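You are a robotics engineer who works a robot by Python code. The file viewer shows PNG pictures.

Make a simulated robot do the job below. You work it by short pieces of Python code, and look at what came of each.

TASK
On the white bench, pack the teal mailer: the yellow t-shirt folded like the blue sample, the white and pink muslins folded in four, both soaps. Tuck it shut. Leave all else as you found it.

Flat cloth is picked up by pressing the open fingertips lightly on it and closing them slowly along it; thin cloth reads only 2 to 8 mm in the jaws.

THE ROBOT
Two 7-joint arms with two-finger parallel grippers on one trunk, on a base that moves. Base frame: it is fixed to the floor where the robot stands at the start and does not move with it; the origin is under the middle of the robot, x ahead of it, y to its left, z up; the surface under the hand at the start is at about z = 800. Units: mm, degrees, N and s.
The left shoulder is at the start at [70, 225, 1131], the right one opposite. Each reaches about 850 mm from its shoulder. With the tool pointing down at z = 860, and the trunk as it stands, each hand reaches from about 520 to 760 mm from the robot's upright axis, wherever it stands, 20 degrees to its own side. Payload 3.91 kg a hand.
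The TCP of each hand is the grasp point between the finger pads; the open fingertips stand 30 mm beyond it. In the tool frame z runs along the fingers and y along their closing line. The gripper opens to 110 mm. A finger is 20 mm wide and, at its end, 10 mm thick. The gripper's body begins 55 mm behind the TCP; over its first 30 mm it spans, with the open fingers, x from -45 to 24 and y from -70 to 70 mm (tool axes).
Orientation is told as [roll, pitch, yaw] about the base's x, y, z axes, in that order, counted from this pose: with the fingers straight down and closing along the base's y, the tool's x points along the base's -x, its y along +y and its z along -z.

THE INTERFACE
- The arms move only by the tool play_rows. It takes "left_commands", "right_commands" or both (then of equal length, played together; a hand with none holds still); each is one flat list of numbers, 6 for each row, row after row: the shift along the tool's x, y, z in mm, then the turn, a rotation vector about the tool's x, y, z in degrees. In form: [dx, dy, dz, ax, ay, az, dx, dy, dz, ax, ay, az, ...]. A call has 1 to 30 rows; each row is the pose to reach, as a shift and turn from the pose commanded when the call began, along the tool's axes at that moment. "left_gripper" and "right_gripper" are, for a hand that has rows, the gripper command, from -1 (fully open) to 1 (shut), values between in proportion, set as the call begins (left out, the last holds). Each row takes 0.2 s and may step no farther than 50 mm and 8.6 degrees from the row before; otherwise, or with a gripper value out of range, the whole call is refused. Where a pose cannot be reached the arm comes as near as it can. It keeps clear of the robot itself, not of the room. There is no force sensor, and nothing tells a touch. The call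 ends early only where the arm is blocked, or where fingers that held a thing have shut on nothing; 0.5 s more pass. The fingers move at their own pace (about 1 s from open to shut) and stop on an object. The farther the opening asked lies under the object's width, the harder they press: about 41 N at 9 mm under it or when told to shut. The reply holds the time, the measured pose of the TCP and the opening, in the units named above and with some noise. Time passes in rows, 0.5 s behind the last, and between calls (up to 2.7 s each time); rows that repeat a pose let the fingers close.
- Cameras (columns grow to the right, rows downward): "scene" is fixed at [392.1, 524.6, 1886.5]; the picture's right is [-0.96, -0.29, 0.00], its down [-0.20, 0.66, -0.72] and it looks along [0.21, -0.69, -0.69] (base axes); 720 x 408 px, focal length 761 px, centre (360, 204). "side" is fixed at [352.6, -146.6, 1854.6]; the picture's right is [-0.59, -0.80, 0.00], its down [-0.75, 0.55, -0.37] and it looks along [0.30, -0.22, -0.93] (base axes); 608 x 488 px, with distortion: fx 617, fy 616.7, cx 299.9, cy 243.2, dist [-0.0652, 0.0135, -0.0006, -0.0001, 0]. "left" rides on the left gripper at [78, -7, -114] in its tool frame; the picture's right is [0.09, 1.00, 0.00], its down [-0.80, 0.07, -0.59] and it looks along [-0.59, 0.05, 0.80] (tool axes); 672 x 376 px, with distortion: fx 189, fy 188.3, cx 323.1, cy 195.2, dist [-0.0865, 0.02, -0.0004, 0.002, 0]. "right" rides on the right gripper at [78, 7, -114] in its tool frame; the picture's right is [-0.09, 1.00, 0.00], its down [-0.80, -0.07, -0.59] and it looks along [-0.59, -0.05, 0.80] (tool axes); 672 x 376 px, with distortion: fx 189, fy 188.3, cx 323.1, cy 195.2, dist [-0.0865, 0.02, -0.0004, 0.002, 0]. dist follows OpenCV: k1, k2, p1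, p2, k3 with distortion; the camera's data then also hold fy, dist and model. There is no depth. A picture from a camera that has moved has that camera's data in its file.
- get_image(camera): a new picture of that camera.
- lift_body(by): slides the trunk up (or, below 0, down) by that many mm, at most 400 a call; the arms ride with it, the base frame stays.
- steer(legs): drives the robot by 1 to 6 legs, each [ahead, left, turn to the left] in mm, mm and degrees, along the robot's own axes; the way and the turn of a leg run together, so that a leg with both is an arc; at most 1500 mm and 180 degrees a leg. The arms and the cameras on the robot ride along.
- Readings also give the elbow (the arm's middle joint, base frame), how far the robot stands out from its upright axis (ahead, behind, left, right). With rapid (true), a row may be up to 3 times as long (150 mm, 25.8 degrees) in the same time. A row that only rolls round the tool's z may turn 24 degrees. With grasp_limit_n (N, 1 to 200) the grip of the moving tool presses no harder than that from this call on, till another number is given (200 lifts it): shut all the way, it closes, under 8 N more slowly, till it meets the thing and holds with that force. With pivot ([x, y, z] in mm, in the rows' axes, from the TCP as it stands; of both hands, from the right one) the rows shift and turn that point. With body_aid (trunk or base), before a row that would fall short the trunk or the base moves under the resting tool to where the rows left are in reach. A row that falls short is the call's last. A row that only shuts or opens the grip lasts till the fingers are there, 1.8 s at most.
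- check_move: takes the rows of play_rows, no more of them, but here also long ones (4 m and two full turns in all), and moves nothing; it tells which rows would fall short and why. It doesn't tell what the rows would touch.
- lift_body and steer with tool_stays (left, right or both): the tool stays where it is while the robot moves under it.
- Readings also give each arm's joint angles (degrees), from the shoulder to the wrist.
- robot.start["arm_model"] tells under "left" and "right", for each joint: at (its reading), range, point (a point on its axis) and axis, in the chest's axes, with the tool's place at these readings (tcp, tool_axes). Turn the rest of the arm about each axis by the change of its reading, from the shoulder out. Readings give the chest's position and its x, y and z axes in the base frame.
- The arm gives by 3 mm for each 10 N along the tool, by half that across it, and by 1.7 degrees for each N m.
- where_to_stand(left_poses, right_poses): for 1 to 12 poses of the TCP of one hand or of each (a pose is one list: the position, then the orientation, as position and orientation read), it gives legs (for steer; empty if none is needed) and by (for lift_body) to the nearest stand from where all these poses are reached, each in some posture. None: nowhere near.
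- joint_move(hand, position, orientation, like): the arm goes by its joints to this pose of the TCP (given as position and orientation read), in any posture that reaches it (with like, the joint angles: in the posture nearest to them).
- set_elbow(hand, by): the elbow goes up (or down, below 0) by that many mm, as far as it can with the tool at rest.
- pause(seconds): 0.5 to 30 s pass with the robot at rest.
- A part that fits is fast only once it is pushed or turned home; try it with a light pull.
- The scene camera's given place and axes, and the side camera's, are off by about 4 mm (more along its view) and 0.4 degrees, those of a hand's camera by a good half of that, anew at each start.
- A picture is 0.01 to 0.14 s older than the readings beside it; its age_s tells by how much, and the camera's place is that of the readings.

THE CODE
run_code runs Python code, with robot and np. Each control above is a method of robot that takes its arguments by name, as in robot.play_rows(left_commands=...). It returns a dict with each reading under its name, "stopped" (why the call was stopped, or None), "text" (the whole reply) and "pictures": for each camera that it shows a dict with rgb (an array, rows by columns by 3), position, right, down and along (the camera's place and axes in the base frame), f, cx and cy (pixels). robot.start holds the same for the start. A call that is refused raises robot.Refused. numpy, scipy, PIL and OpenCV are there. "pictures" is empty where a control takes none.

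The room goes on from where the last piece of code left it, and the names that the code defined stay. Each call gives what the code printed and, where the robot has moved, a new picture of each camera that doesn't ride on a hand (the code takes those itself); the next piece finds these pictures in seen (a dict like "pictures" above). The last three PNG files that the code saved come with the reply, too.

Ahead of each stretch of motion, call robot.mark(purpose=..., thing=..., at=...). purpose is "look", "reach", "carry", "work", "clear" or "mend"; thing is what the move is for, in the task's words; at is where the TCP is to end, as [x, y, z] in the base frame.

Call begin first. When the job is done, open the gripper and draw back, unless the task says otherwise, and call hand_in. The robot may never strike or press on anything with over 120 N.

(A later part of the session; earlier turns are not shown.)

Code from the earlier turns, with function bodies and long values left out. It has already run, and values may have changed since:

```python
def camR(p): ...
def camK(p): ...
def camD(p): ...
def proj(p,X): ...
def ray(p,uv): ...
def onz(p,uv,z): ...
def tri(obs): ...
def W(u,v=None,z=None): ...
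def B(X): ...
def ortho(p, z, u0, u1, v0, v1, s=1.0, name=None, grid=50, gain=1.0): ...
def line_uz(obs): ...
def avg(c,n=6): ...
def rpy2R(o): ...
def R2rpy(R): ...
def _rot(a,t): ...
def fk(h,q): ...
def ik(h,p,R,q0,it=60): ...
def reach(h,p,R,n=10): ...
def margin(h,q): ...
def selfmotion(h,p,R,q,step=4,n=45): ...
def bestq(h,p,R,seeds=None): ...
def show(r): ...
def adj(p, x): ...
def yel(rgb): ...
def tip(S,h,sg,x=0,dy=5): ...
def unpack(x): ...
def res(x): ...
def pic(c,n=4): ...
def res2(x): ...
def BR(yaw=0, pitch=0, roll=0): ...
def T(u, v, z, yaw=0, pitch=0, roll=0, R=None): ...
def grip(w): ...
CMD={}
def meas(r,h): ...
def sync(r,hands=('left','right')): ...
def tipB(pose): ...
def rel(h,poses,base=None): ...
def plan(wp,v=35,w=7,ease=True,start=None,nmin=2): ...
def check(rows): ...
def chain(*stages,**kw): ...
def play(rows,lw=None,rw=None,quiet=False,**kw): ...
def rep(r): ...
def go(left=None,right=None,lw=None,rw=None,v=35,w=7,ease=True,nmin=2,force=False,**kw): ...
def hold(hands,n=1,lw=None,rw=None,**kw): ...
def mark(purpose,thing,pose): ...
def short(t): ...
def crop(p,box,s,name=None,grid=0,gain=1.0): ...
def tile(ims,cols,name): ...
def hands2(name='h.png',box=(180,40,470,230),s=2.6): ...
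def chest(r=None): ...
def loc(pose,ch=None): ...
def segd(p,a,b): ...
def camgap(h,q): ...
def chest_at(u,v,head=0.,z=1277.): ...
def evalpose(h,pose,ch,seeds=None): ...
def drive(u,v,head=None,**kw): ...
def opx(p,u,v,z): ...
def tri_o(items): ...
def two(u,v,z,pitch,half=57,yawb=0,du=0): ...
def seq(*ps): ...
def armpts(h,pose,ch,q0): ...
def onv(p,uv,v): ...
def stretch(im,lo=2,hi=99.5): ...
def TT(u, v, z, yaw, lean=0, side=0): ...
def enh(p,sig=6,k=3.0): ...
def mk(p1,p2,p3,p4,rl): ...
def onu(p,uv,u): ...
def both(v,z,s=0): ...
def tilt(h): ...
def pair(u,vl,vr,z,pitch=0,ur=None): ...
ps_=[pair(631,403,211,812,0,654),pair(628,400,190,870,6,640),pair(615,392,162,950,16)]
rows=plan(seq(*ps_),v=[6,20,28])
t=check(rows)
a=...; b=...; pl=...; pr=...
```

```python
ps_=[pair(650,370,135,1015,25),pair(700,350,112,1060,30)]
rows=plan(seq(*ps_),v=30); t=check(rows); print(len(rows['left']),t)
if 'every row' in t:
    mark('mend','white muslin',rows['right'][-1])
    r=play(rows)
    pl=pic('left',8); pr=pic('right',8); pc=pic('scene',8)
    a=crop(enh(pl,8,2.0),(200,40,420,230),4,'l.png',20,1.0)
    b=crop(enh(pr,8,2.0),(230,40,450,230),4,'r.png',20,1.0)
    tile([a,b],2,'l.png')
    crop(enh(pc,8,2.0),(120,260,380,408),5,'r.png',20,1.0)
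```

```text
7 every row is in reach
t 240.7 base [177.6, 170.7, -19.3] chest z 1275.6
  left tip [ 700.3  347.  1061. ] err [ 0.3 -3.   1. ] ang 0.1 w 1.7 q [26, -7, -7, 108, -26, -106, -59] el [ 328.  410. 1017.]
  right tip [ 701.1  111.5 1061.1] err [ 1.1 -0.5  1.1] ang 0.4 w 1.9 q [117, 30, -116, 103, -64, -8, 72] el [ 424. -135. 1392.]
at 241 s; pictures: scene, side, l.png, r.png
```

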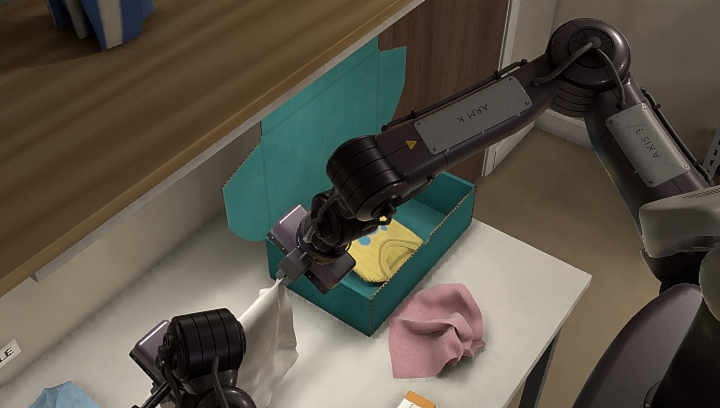

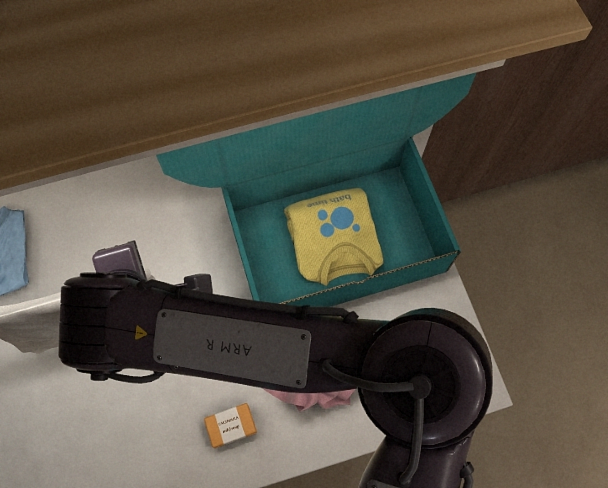

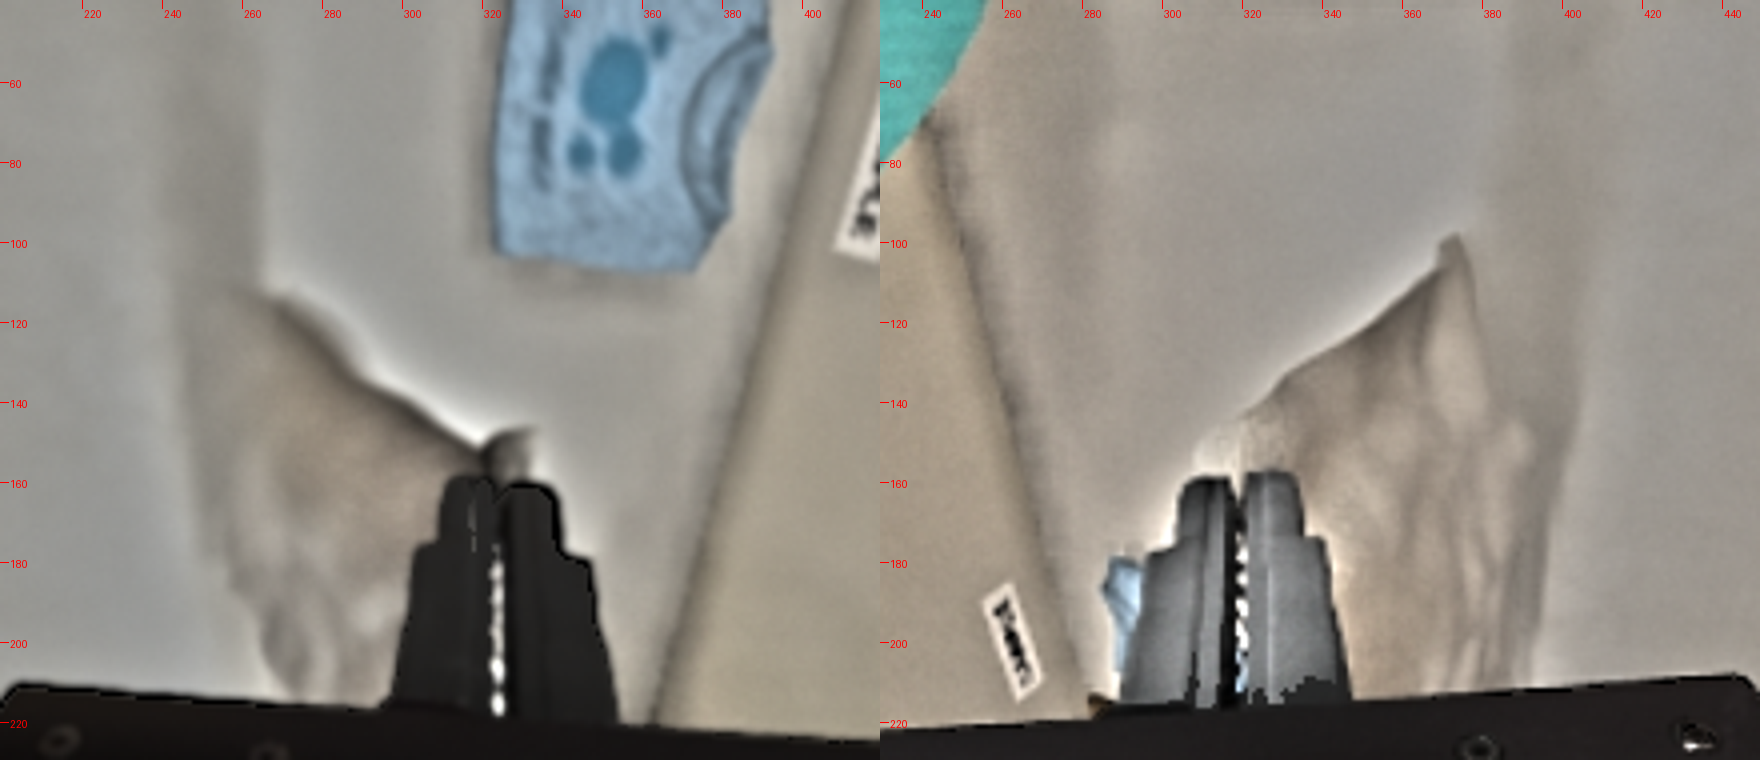

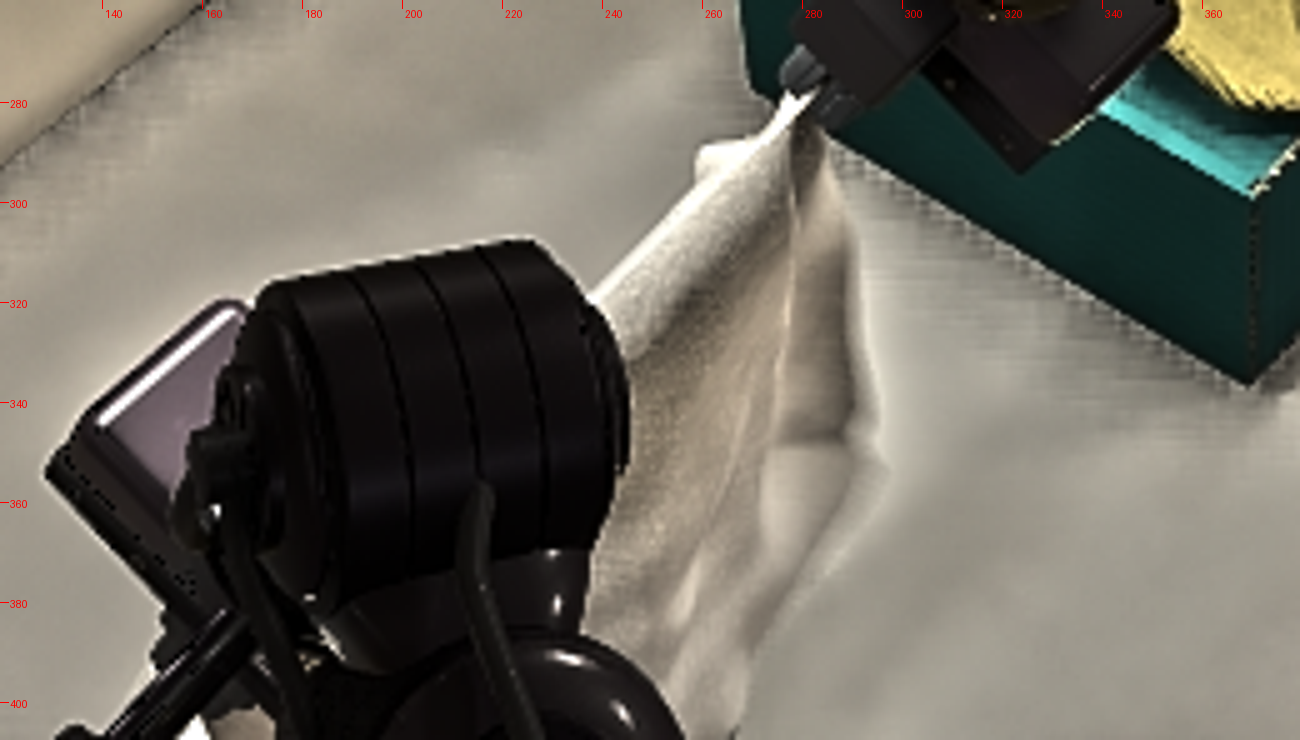

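```python
pl=pic('left',12); pr=pic('right',12); pc=pic('scene',12); ps=pic('side',12)
a=crop(enh(pl,8,2.5),(225,70,365,225),6,None or 'l.png',10,1.0)
b=crop(enh(pr,8,2.5),(290,70,430,225),6,'r.png',10,1.0)
tile([a,b],2,'l.png')
crop(enh(ps,8,2.0),(0,270,130,380),8,'r.png',10,1.0)
crop(enh(pc,8,2.0),(200,260,320,408),7,'c.png',10,1.0)
for z in (1050,1000,950,900,850,810):
    print(z,'L',[proj(pl,W(700,v,z)).round(0).tolist() for v in (360,330,280,230)],'R',[proj(pr,W(700,v,z)).round(0).tolist() for v in (100,130,180,230)])
for z in (1050,1000,950,900,850,810):
    print(z,'scene',[proj(pc,W(700,v,z)).round(0).tolist() for v in (100,160,230)],'side',[proj(ps,W(700,v,z)).round(0).tolist() for v in (230,300,360)])
```

```text
1050 L [[317.0, 152.0], [315.0, 181.0], [312.0, 219.0], [310.0, 247.0]] R [[326.0, 153.0], [329.0, 182.0], [332.0, 220.0], [334.0, 248.0]]
1000 L [[294.0, 133.0], [294.0, 159.0], [295.0, 194.0], [295.0, 222.0]] R [[349.0, 135.0], [349.0, 160.0], [350.0, 195.0], [350.0, 223.0]]
950 L [[279.0, 121.0], [280.0, 143.0], [281.0, 176.0], [283.0, 202.0]] R [[365.0, 121.0], [364.0, 144.0], [363.0, 177.0], [362.0, 203.0]]
900 L [[267.0, 111.0], [269.0, 132.0], [271.0, 161.0], [273.0, 186.0]] R [[377.0, 112.0], [376.0, 132.0], [373.0, 162.0], [372.0, 187.0]]
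850 L [[258.0, 104.0], [260.0, 123.0], [263.0, 150.0], [265.0, 173.0]] R [[386.0, 105.0], [384.0, 123.0], [382.0, 150.0], [379.0, 174.0]]
810 L [[253.0, 99.0], [254.0, 117.0], [257.0, 142.0], [260.0, 164.0]] R [[392.0, 100.0], [390.0, 117.0], [387.0, 143.0], [385.0, 165.0]]
1050 scene [[291.0, 277.0], [263.0, 303.0], [228.0, 336.0]] side [[55.0, 303.0], [4.0, 317.0], [-39.0, 329.0]]
1000 scene [[293.0, 299.0], [266.0, 325.0], [233.0, 358.0]] side [[68.0, 313.0], [20.0, 326.0], [-21.0, 338.0]]
950 scene [[295.0, 320.0], [269.0, 346.0], [236.0, 378.0]] side [[79.0, 322.0], [34.0, 334.0], [-5.0, 345.0]]
900 scene [[296.0, 339.0], [271.0, 365.0], [240.0, 397.0]] side [[89.0, 330.0], [46.0, 342.0], [9.0, 352.0]]
850 scene [[298.0, 358.0], [274.0, 383.0], [243.0, 415.0]] side [[99.0, 337.0], [58.0, 348.0], [22.0, 358.0]]
810 scene [[299.0, 372.0], [275.0, 397.0], [246.0, 429.0]] side [[106.0, 342.0], [66.0, 353.0], [32.0, 363.0]]
at 243 s; pictures: l.png, r.png, c.png
```

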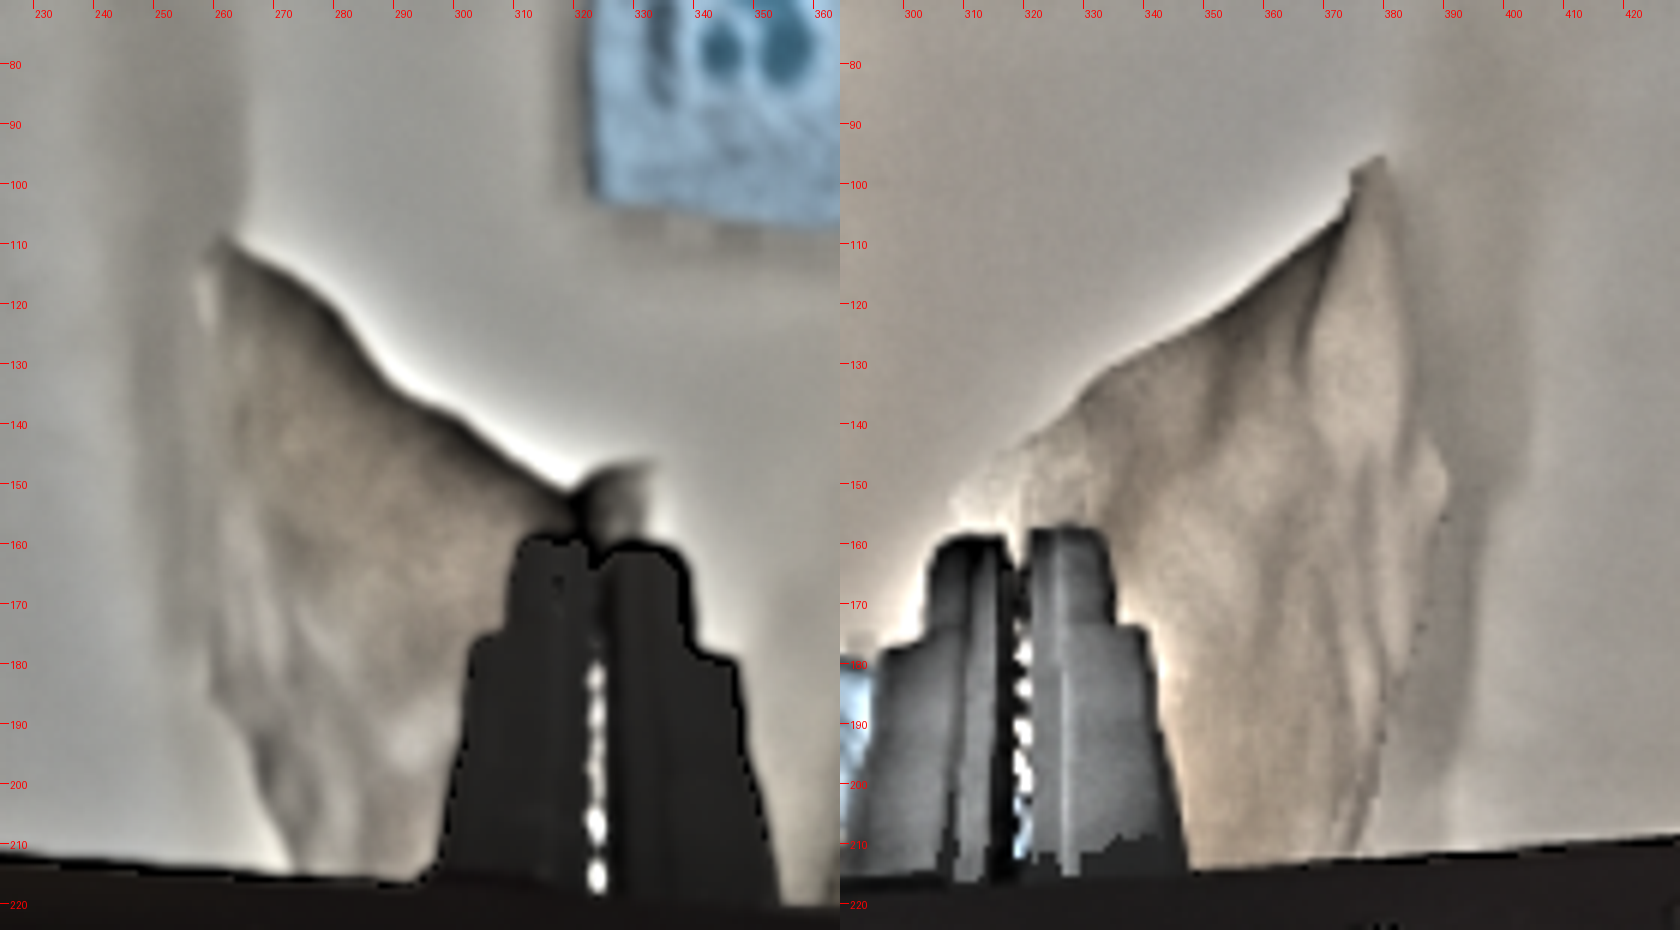

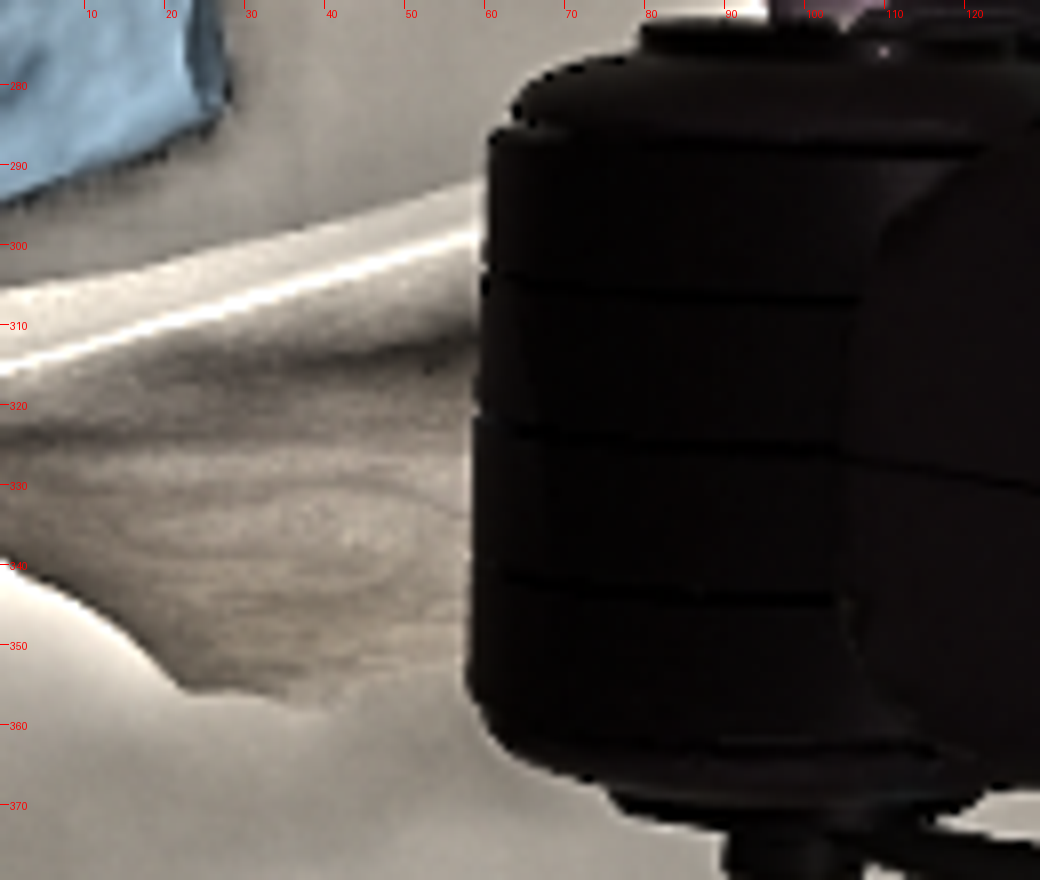

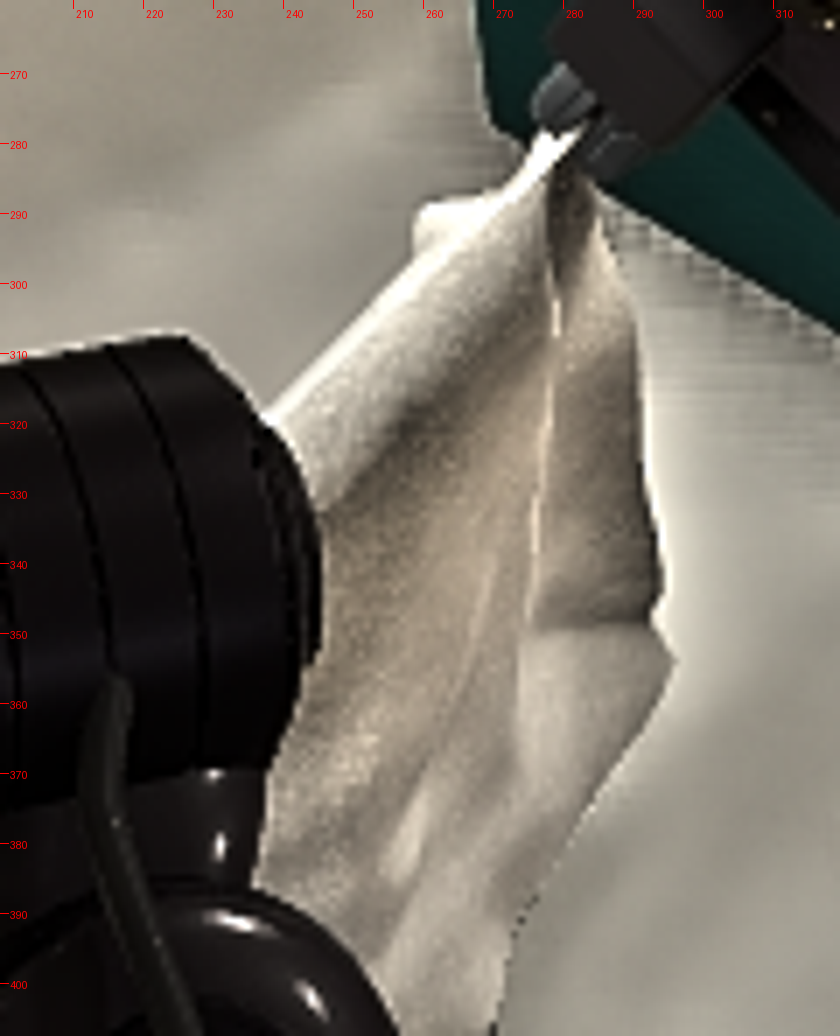

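```python
vl,vr=359,124
ps_=[pair(775,vl,vr,1052,32),pair(760,vl,vr,1036,31),pair(700,vl,vr,1005,26),pair(625,vl,vr,950,17),pair(562,vl,vr,903,10)]
rows=plan(seq(*ps_),v=[28,16,24,24,20]); t=check(rows); print(len(rows['left']),t)
if 'every row' in t:
    mark('work','white muslin',rows['right'][-1])
    r=play(rows)
    pl=pic('left',10); pr=pic('right',10); pc=pic('scene',8); ps=pic('side',8)
    a=ortho(enh(pl,8,2.5),802,520,780,200,420,3,None,20,1.0)
    b=ortho(enh(pr,8,2.0),802,520,780,70,290,3,None,20,1.0)
    tile([a,b],2,'l.png')
    a=ortho(enh(ps,8,2.5),802,520,780,70,420,2.4,None,20,1.0)
    b=ortho(enh(pc,8,2.5),802,520,780,70,420,2.4,None,20,1.0)
    tile([a,b],2,'r.png')
```

```text
16 every row is in reach
t 247.5 base [177.6, 170.7, -19.3] chest z 1275.4
  left tip [562.3 357.3 902.8] err [ 0.3 -1.7 -0.2] ang 0.2 w 1.7 q [0, -7, -6, 116, -27, -108, -60] el [199. 406. 978.]
  right tip [562.7 122.9 902.7] err [ 0.7 -1.1 -0.3] ang 0.2 w 1.9 q [102, 27, -120, 110, -62, -8, 80] el [ 452. -125. 1321.]
at 248 s; pictures: scene, side, l.png, r.png
```

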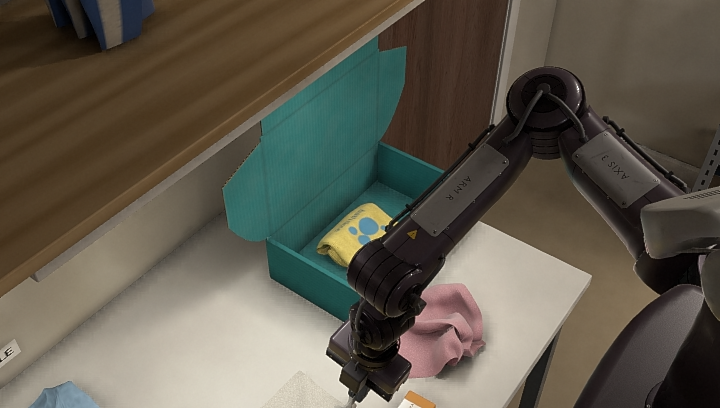

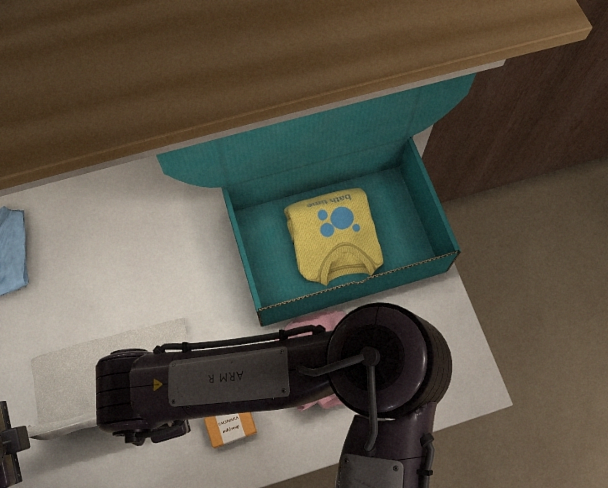

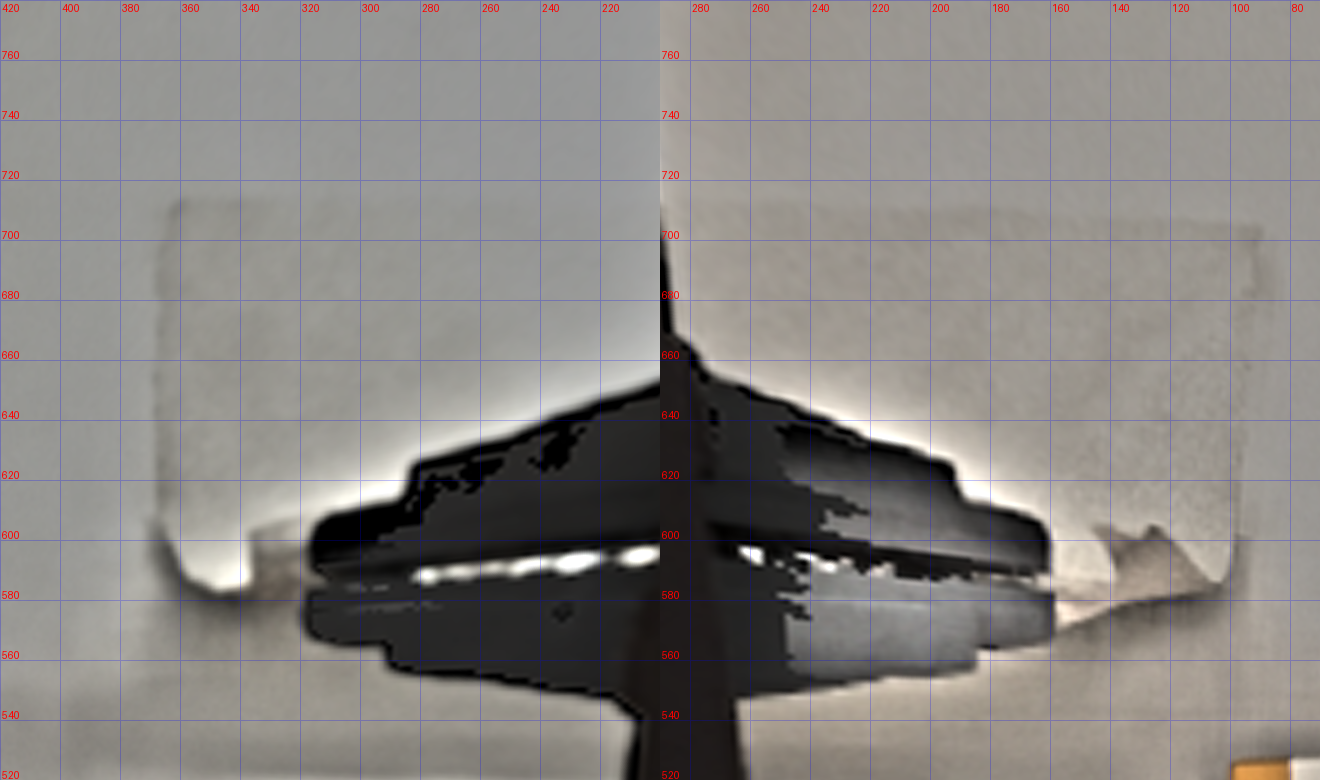

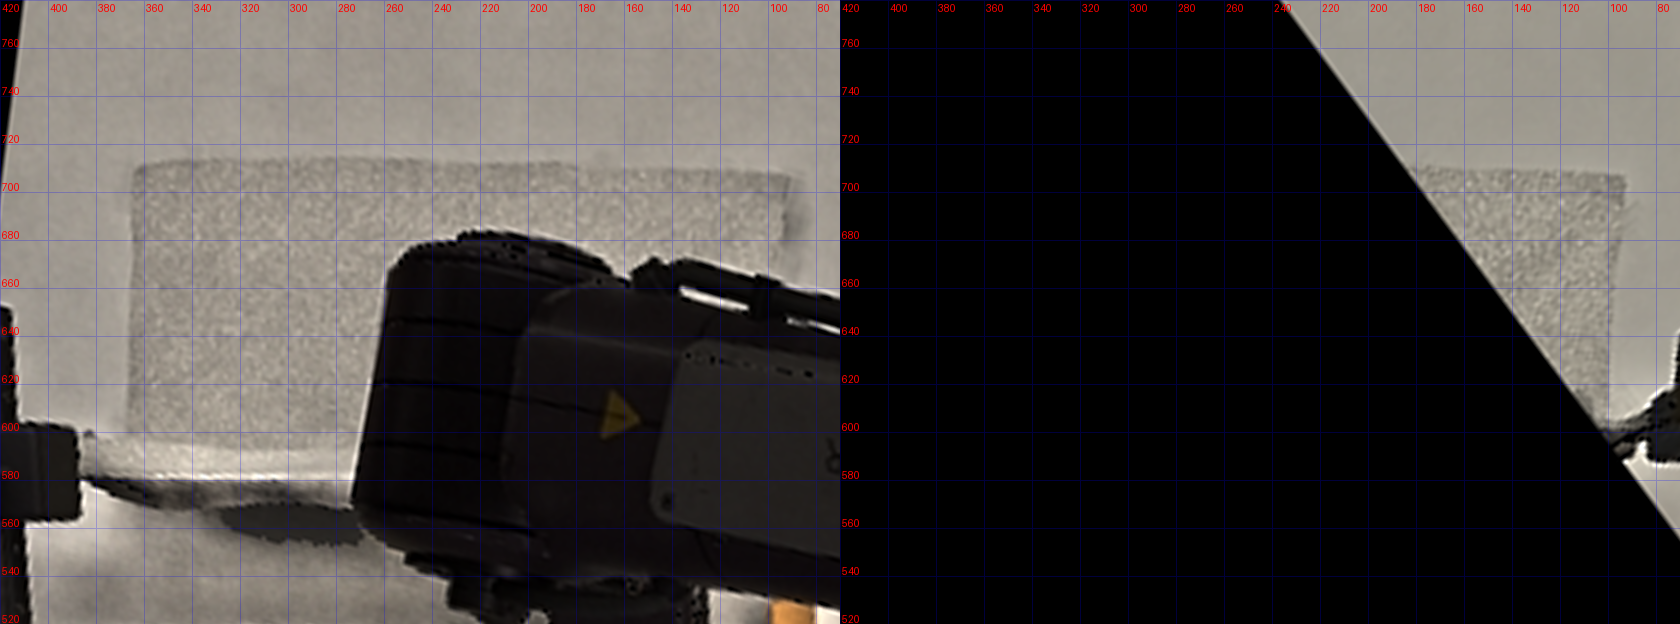

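```python
vl,vr=354,118
ps_=[pair(592,357,122,895,10),pair(628,355,120,872,8,626),pair(655,vl,vr,842,5,651),pair(666,vl,vr,824,3,661)]
rows=plan(seq(*ps_),v=[20,20,18,14]); t=check(rows); print(len(rows['left']),t)
if 'every row' in t:
    mark('work','white muslin',rows['right'][-1])
    r=play(rows)
    pl=pic('left',10); pr=pic('right',10); pc=pic('scene',8); ps=pic('side',8)
    a=ortho(enh(pl,8,2.5),802,540,740,270,420,4,None,20,1.0)
    b=ortho(enh(pr,8,2.0),802,540,740,60,210,4,None,20,1.0)
    tile([a,b],2,'l.png')
    a=ortho(enh(ps,8,2.5),802,520,780,70,420,3,'r.png',20,1.0)
```

```text
10 every row is in reach
t 249.9 base [177.6, 170.7, -19.3] chest z 1275.8
  left tip [666.8 352.9 824. ] err [ 0.8 -1.1  0. ] ang 0.1 w 1.7 q [21, -5, -5, 79, -24, -97, -60] el [ 304.  420. 1004.]
  right tip [661.7 117.6 824. ] err [ 0.7 -0.4  0. ] ang 0.3 w 1.9 q [90, 15, -124, 73, -56, 7, 61] el [ 474.  -66. 1267.]
at 250 s; pictures: scene, side, l.png, r.png
```

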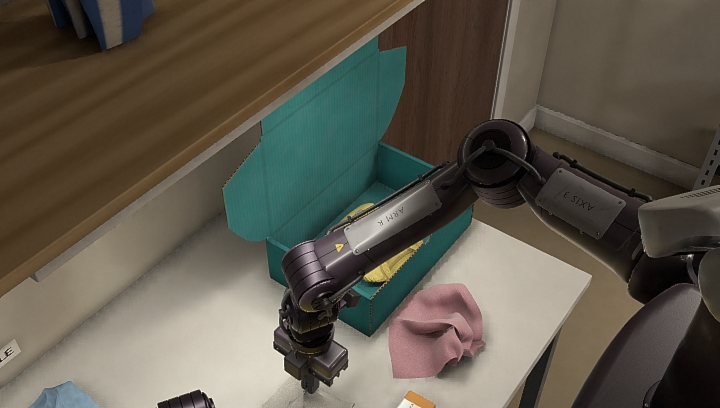

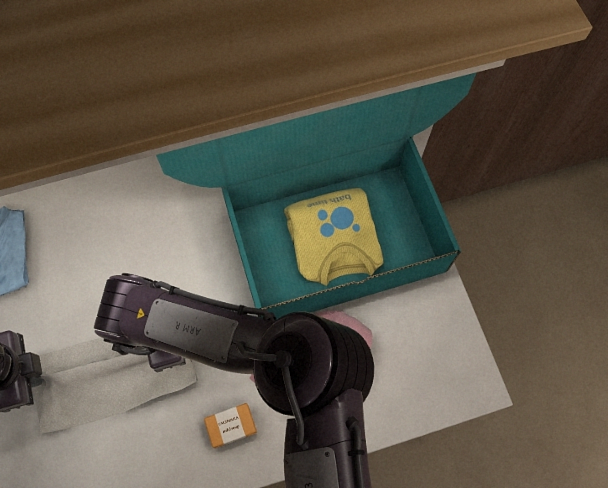

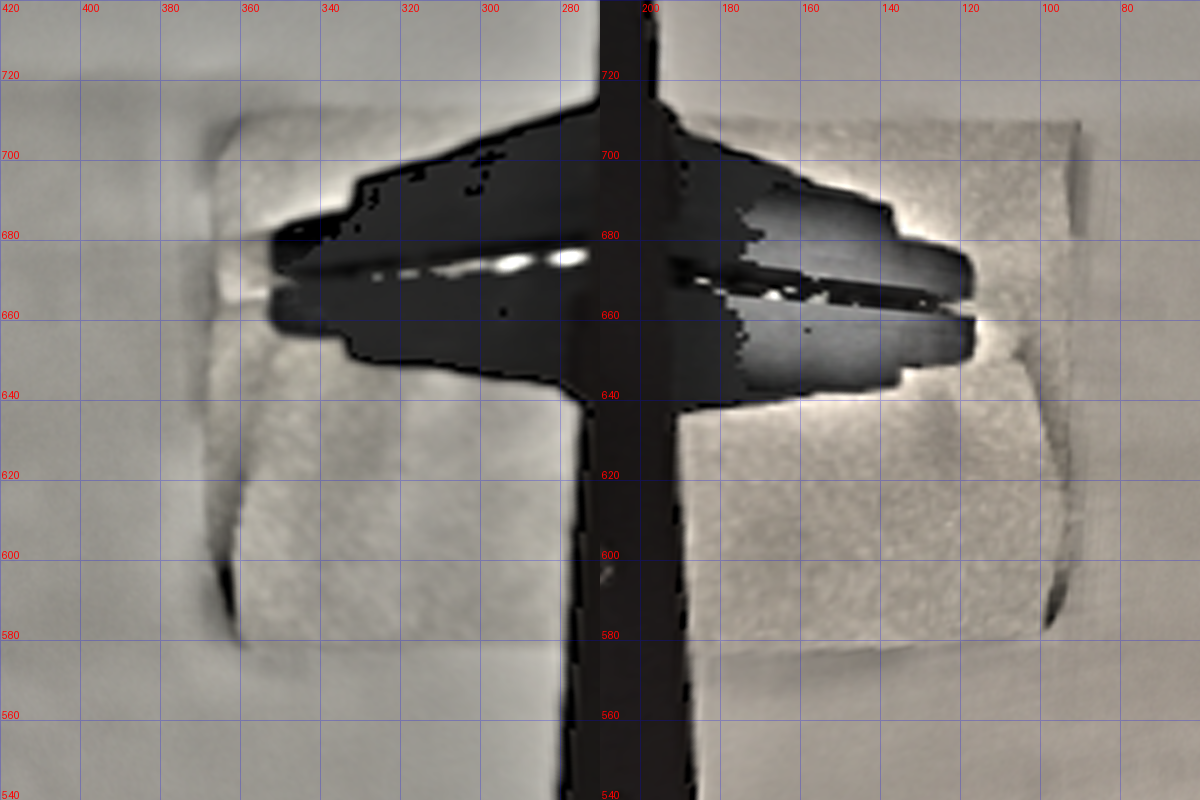

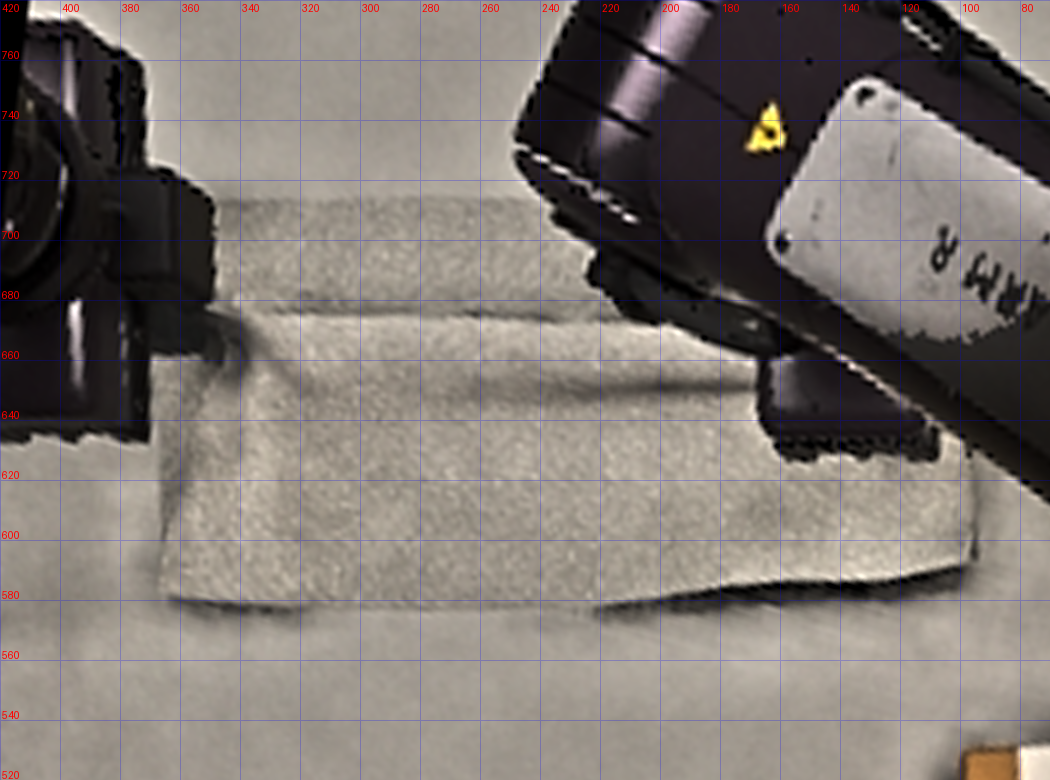

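```python
ps_=[pair(640,vl,vr,856,6,636),pair(595,vl,vr,888,9,590),pair(552,vl,vr,890,9,546),pair(560,vl,vr,880,9,554),pair(596,vl,vr,868,8,590),pair(630,vl,vr,843,5,624),pair(650,vl,vr,820,2,645)]
rows=plan(seq(*ps_),v=[24,24,20,10,20,20,16]); t=check(rows); print(len(rows['left']),t)
if 'every row' in t:
    mark('work','white muslin',rows['right'][-1])
    r=play(rows)
    pl=pic('left',10); pr=pic('right',10); pc=pic('scene',8); ps=pic('side',8)
    a=ortho(enh(pl,8,2.5),802,540,740,270,420,4,None,20,1.0)
    b=ortho(enh(pr,8,2.0),802,540,740,60,210,4,None,20,1.0)
    tile([a,b],2,'l.png')
    a=ortho(enh(ps,8,2.5),802,520,780,70,420,3,'r.png',20,1.0)
```

```text
16 every row is in reach
t 253.6 base [177.6, 170.7, -19.3] chest z 1275.6
  left tip [650.3 352.7 820.6] err [ 0.3 -1.3  0.6] ang 0.2 w 1.7 q [18, -5, -4, 82, -25, -99, -60] el [291. 417. 998.]
  right tip [646.  116.8 819.9] err [ 1.  -1.2 -0.1] ang 0.2 w 1.9 q [91, 16, -124, 76, -56, 6, 62] el [ 474.  -70. 1268.]
at 254 s; pictures: scene, side, l.png, r.png
```

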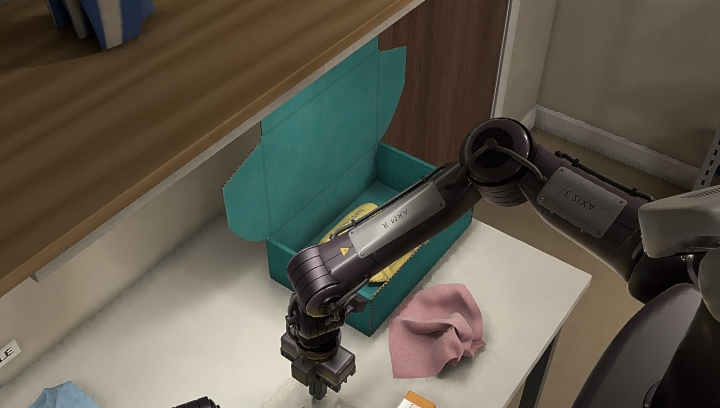

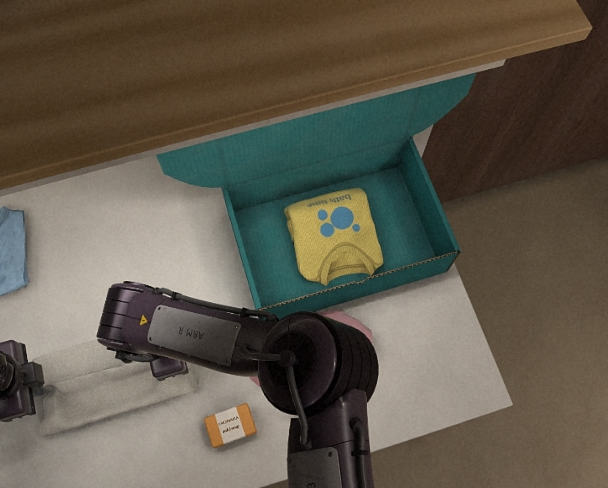

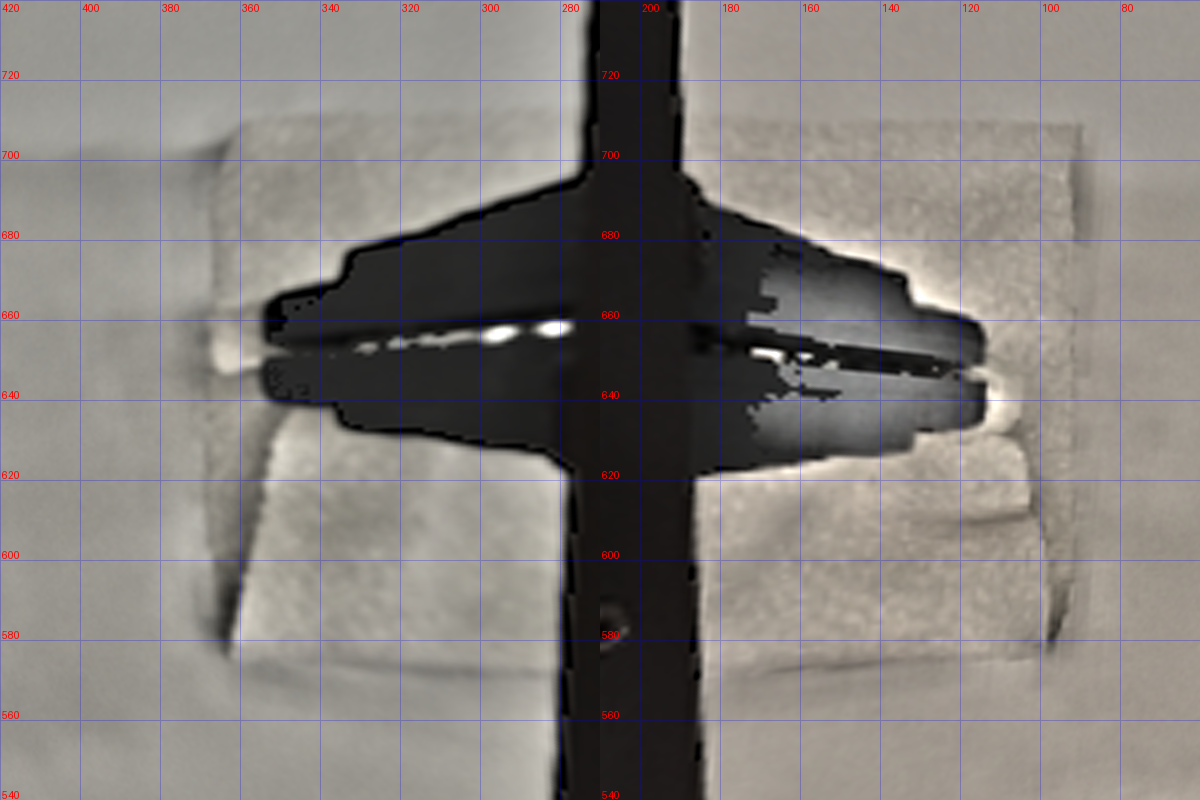

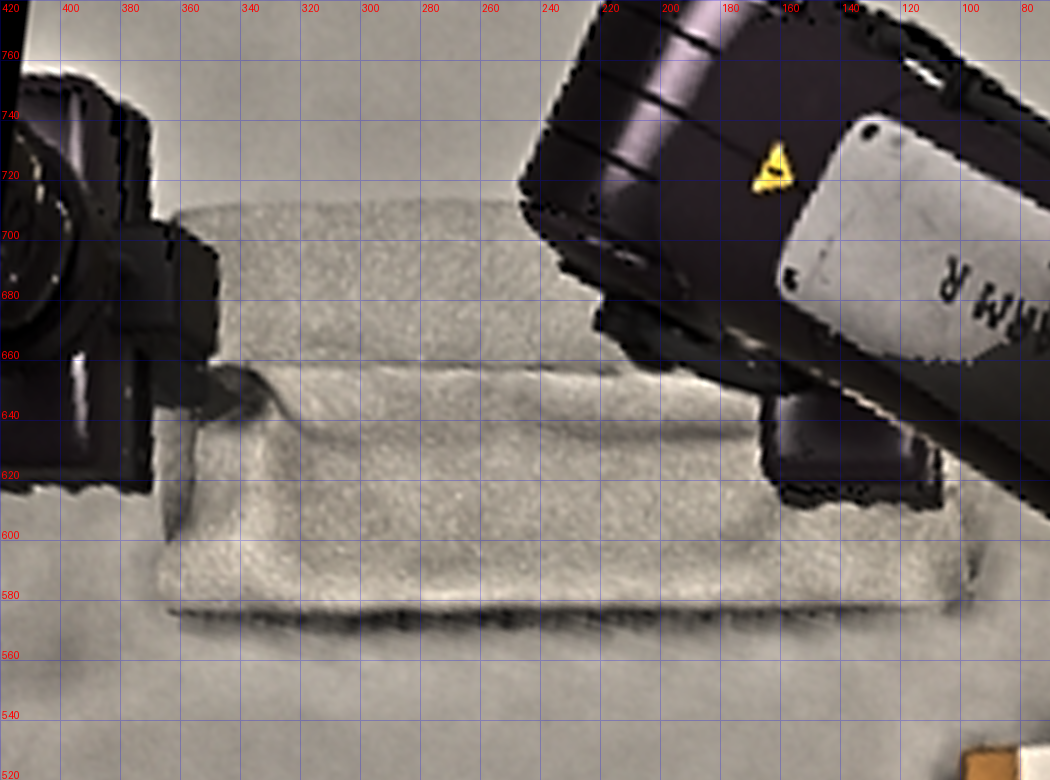

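```python
r=go(left=[T(648,vl,811,yaw=-90,pitch=1)],right=[T(643,vr,811,yaw=90,pitch=1)],v=8,nmin=2,quiet=True)
mark('clear','white muslin',CMD['right'])
r=hold(['left','right'],2,lw=34,rw=34,grasp_limit_n=200,quiet=True)
Lp=[T(649,vl,826,yaw=-90,pitch=2),T(640,345,862,yaw=-80,pitch=14),T(610,325,872,yaw=-45,pitch=20),T(585,295,868,yaw=-12,pitch=14)]
Rp=[T(644,vr,826,yaw=90,pitch=1),T(655,122,864,yaw=100),T(690,150,876,yaw=135),T(716,185,872,yaw=168)]
rows=plan({'left':Lp,'right':Rp},v=[12,28,30,30],w=8); t=check(rows); print(len(rows['left']),t)
ex=[(T(598,230,830,yaw=0,pitch=2),T(714,230,830,yaw=180)),(T(598,230,797,yaw=0),T(714,230,797,yaw=180))]
print(check(plan({'left':Lp+[e[0] for e in ex],'right':Rp+[e[1] for e in ex]})))
if 'every row' in t:
    mark('reach','white muslin',Rp[-1])
    r=play(rows)
    pl=pic('left',10); pr=pic('right',10); pc=pic('scene',8); ps=pic('side',8)
    ortho(enh(pl,8,2.5),802,540,740,70,400,3.5,'l.png',20,1.0)
    ortho(enh(pr,8,2.0),802,540,740,70,400,3.5,'r.png',20,1.0)
    ortho(enh(ps,8,2.5),802,540,740,70,400,3.5,'s.png',20,1.0)
```

```text
16 every row is in reach
right hand would fall short: row 17, 18 (row 17: the arm would meet the robot's body; short by 4.0 mm and 0.0 degrees; another posture of the arm reaches the last pose; with body_aid the robot looks for a place from which the rows are in reach)
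t 260.5 base [177.6, 170.7, -19.3] chest z 1276.1
  left tip [584.8 294.7 868.2] err [-0.2 -0.3  0.2] ang 0.3 w 33.7 q [5, 4, -26, 107, -6, -98, 20] el [223. 457. 979.]
  right tip [716.3 184.1 872.1] err [ 0.3 -0.9  0.1] ang 0.2 w 33.8 q [91, -5, -128, 45, -62, 27, -22] el [ 478.   38. 1271.]
at 260 s; pictures: scene, side, l.png, r.png, s.png
```

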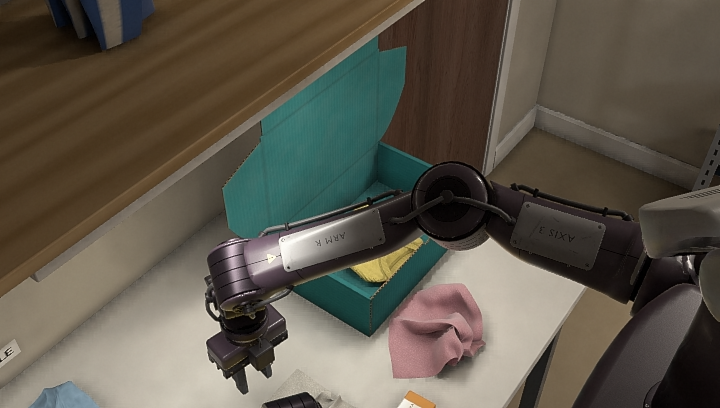

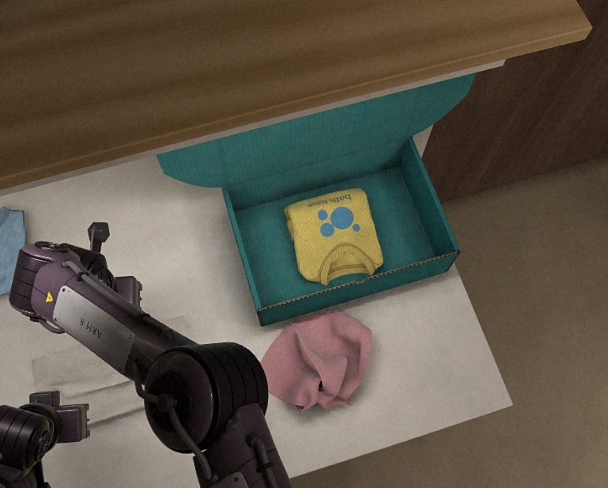

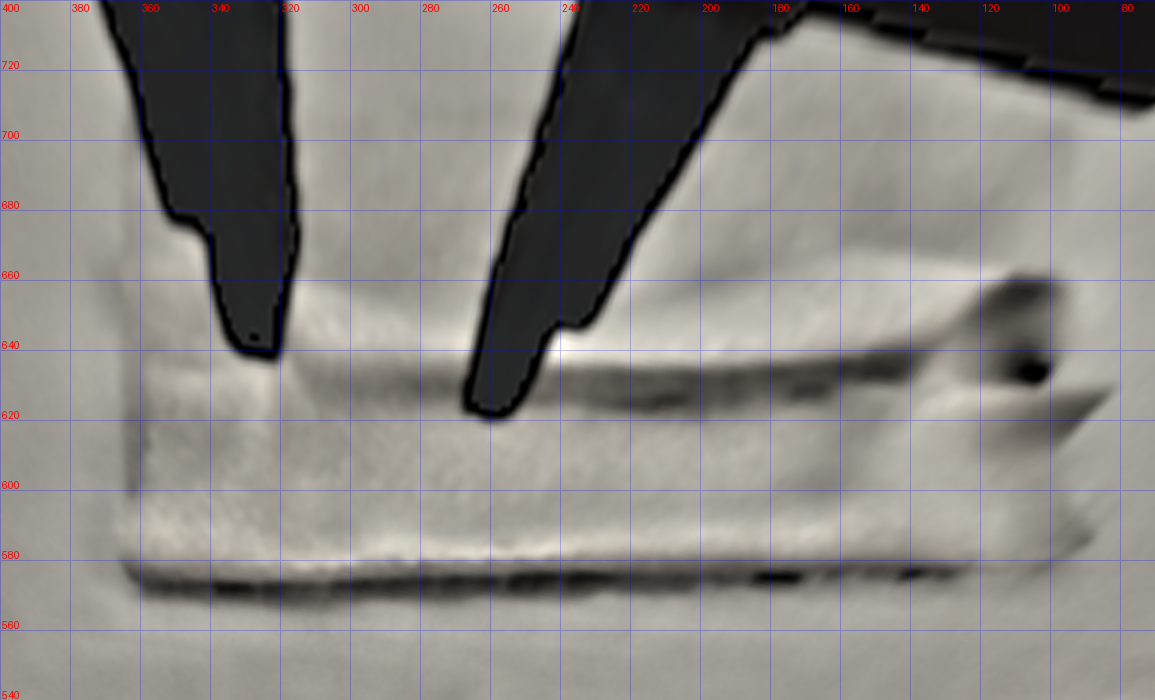

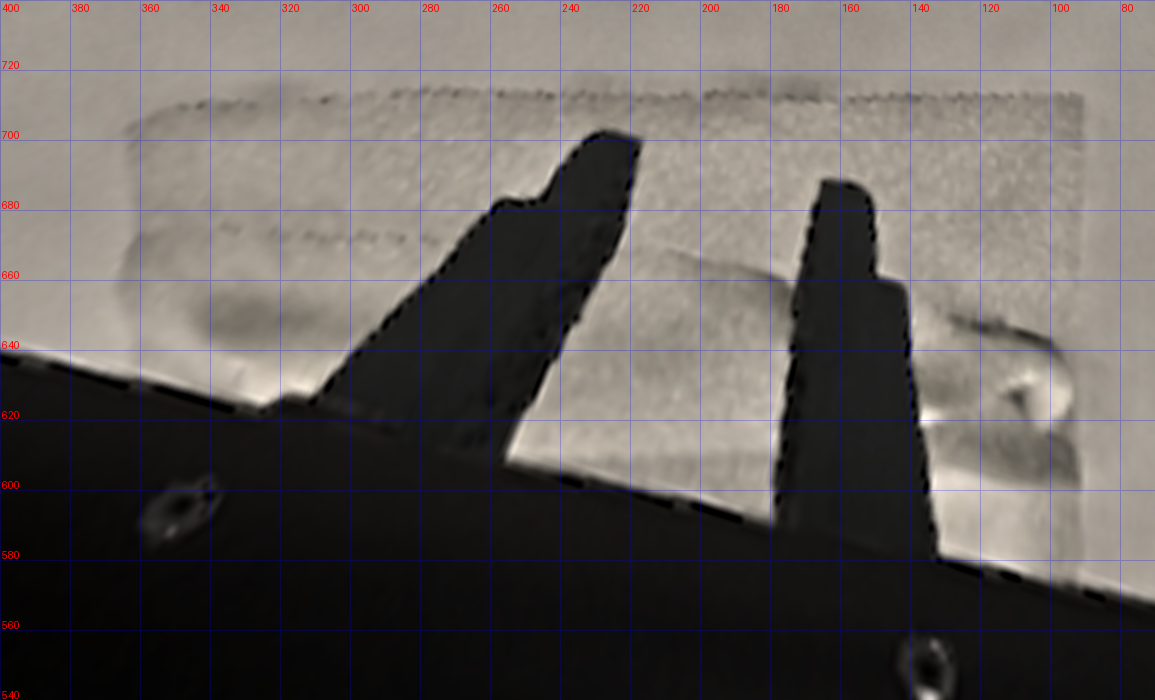

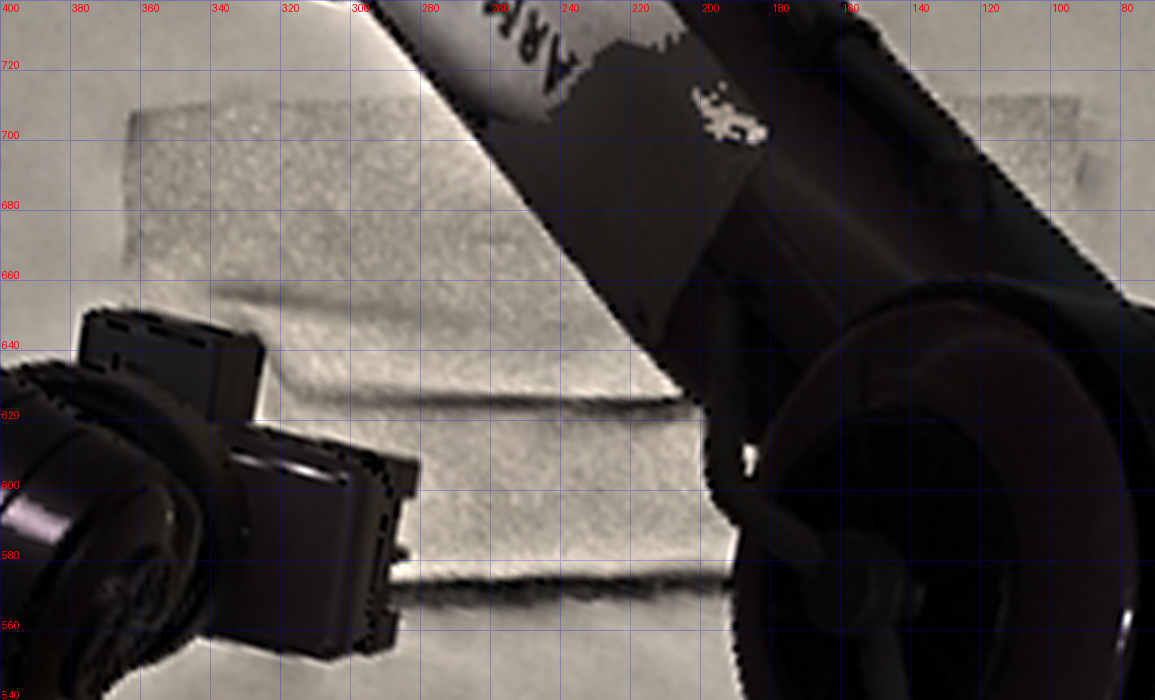

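```python
def st2h(u,z,du=0): return {'left':T(u,311,z,yaw=0,pitch=0),'right':T(u+du,146,z,yaw=180)}
ps_=[{'left':T(592,308,850,yaw=-3,pitch=6),'right':T(625,150,858,yaw=176)},st2h(596,822,-8),st2h(603,812,-6),st2h(625,808.5,-3),st2h(650,805.5),st2h(672,805,0),st2h(682,812,0),st2h(684,840,0)]
rows=plan(seq(*ps_),v=[30,22,10,10,10,10,10,20]); t=check(rows); print(len(rows['left']),t)
if 'every row' in t:
    mark('work','white muslin',rows['right'][-1])
    r=play(rows,lw=66,rw=66)
    pl=pic('left',10); pr=pic('right',10); pc=pic('scene',8); ps=pic('side',8)
    ortho(enh(pl,8,2.5),802,540,740,70,400,3.5,'l.png',20,1.0)
    ortho(enh(pr,8,2.0),802,540,740,70,400,3.5,'r.png',20,1.0)
    ortho(enh(ps,8,2.5),802,540,740,70,400,3.5,'s.png',20,1.0)
```

```text
19 every row is in reach
t 265.2 base [177.6, 170.7, -19.3] chest z 1275.4
  left tip [684.8 310.2 839.3] err [ 0.8 -0.8 -0.7] ang 0.1 w 65.6 q [28, -8, -10, 71, -12, -100, 24] el [ 335.  403. 1021.]
  right tip [684.4 144.4 839.9] err [ 0.4 -1.6 -0.1] ang 0.1 w 65.8 q [91, 7, -124, 61, -59, 16, -32] el [ 481.  -22. 1268.]
at 265 s; pictures: scene, side, l.png, r.png, s.png
```

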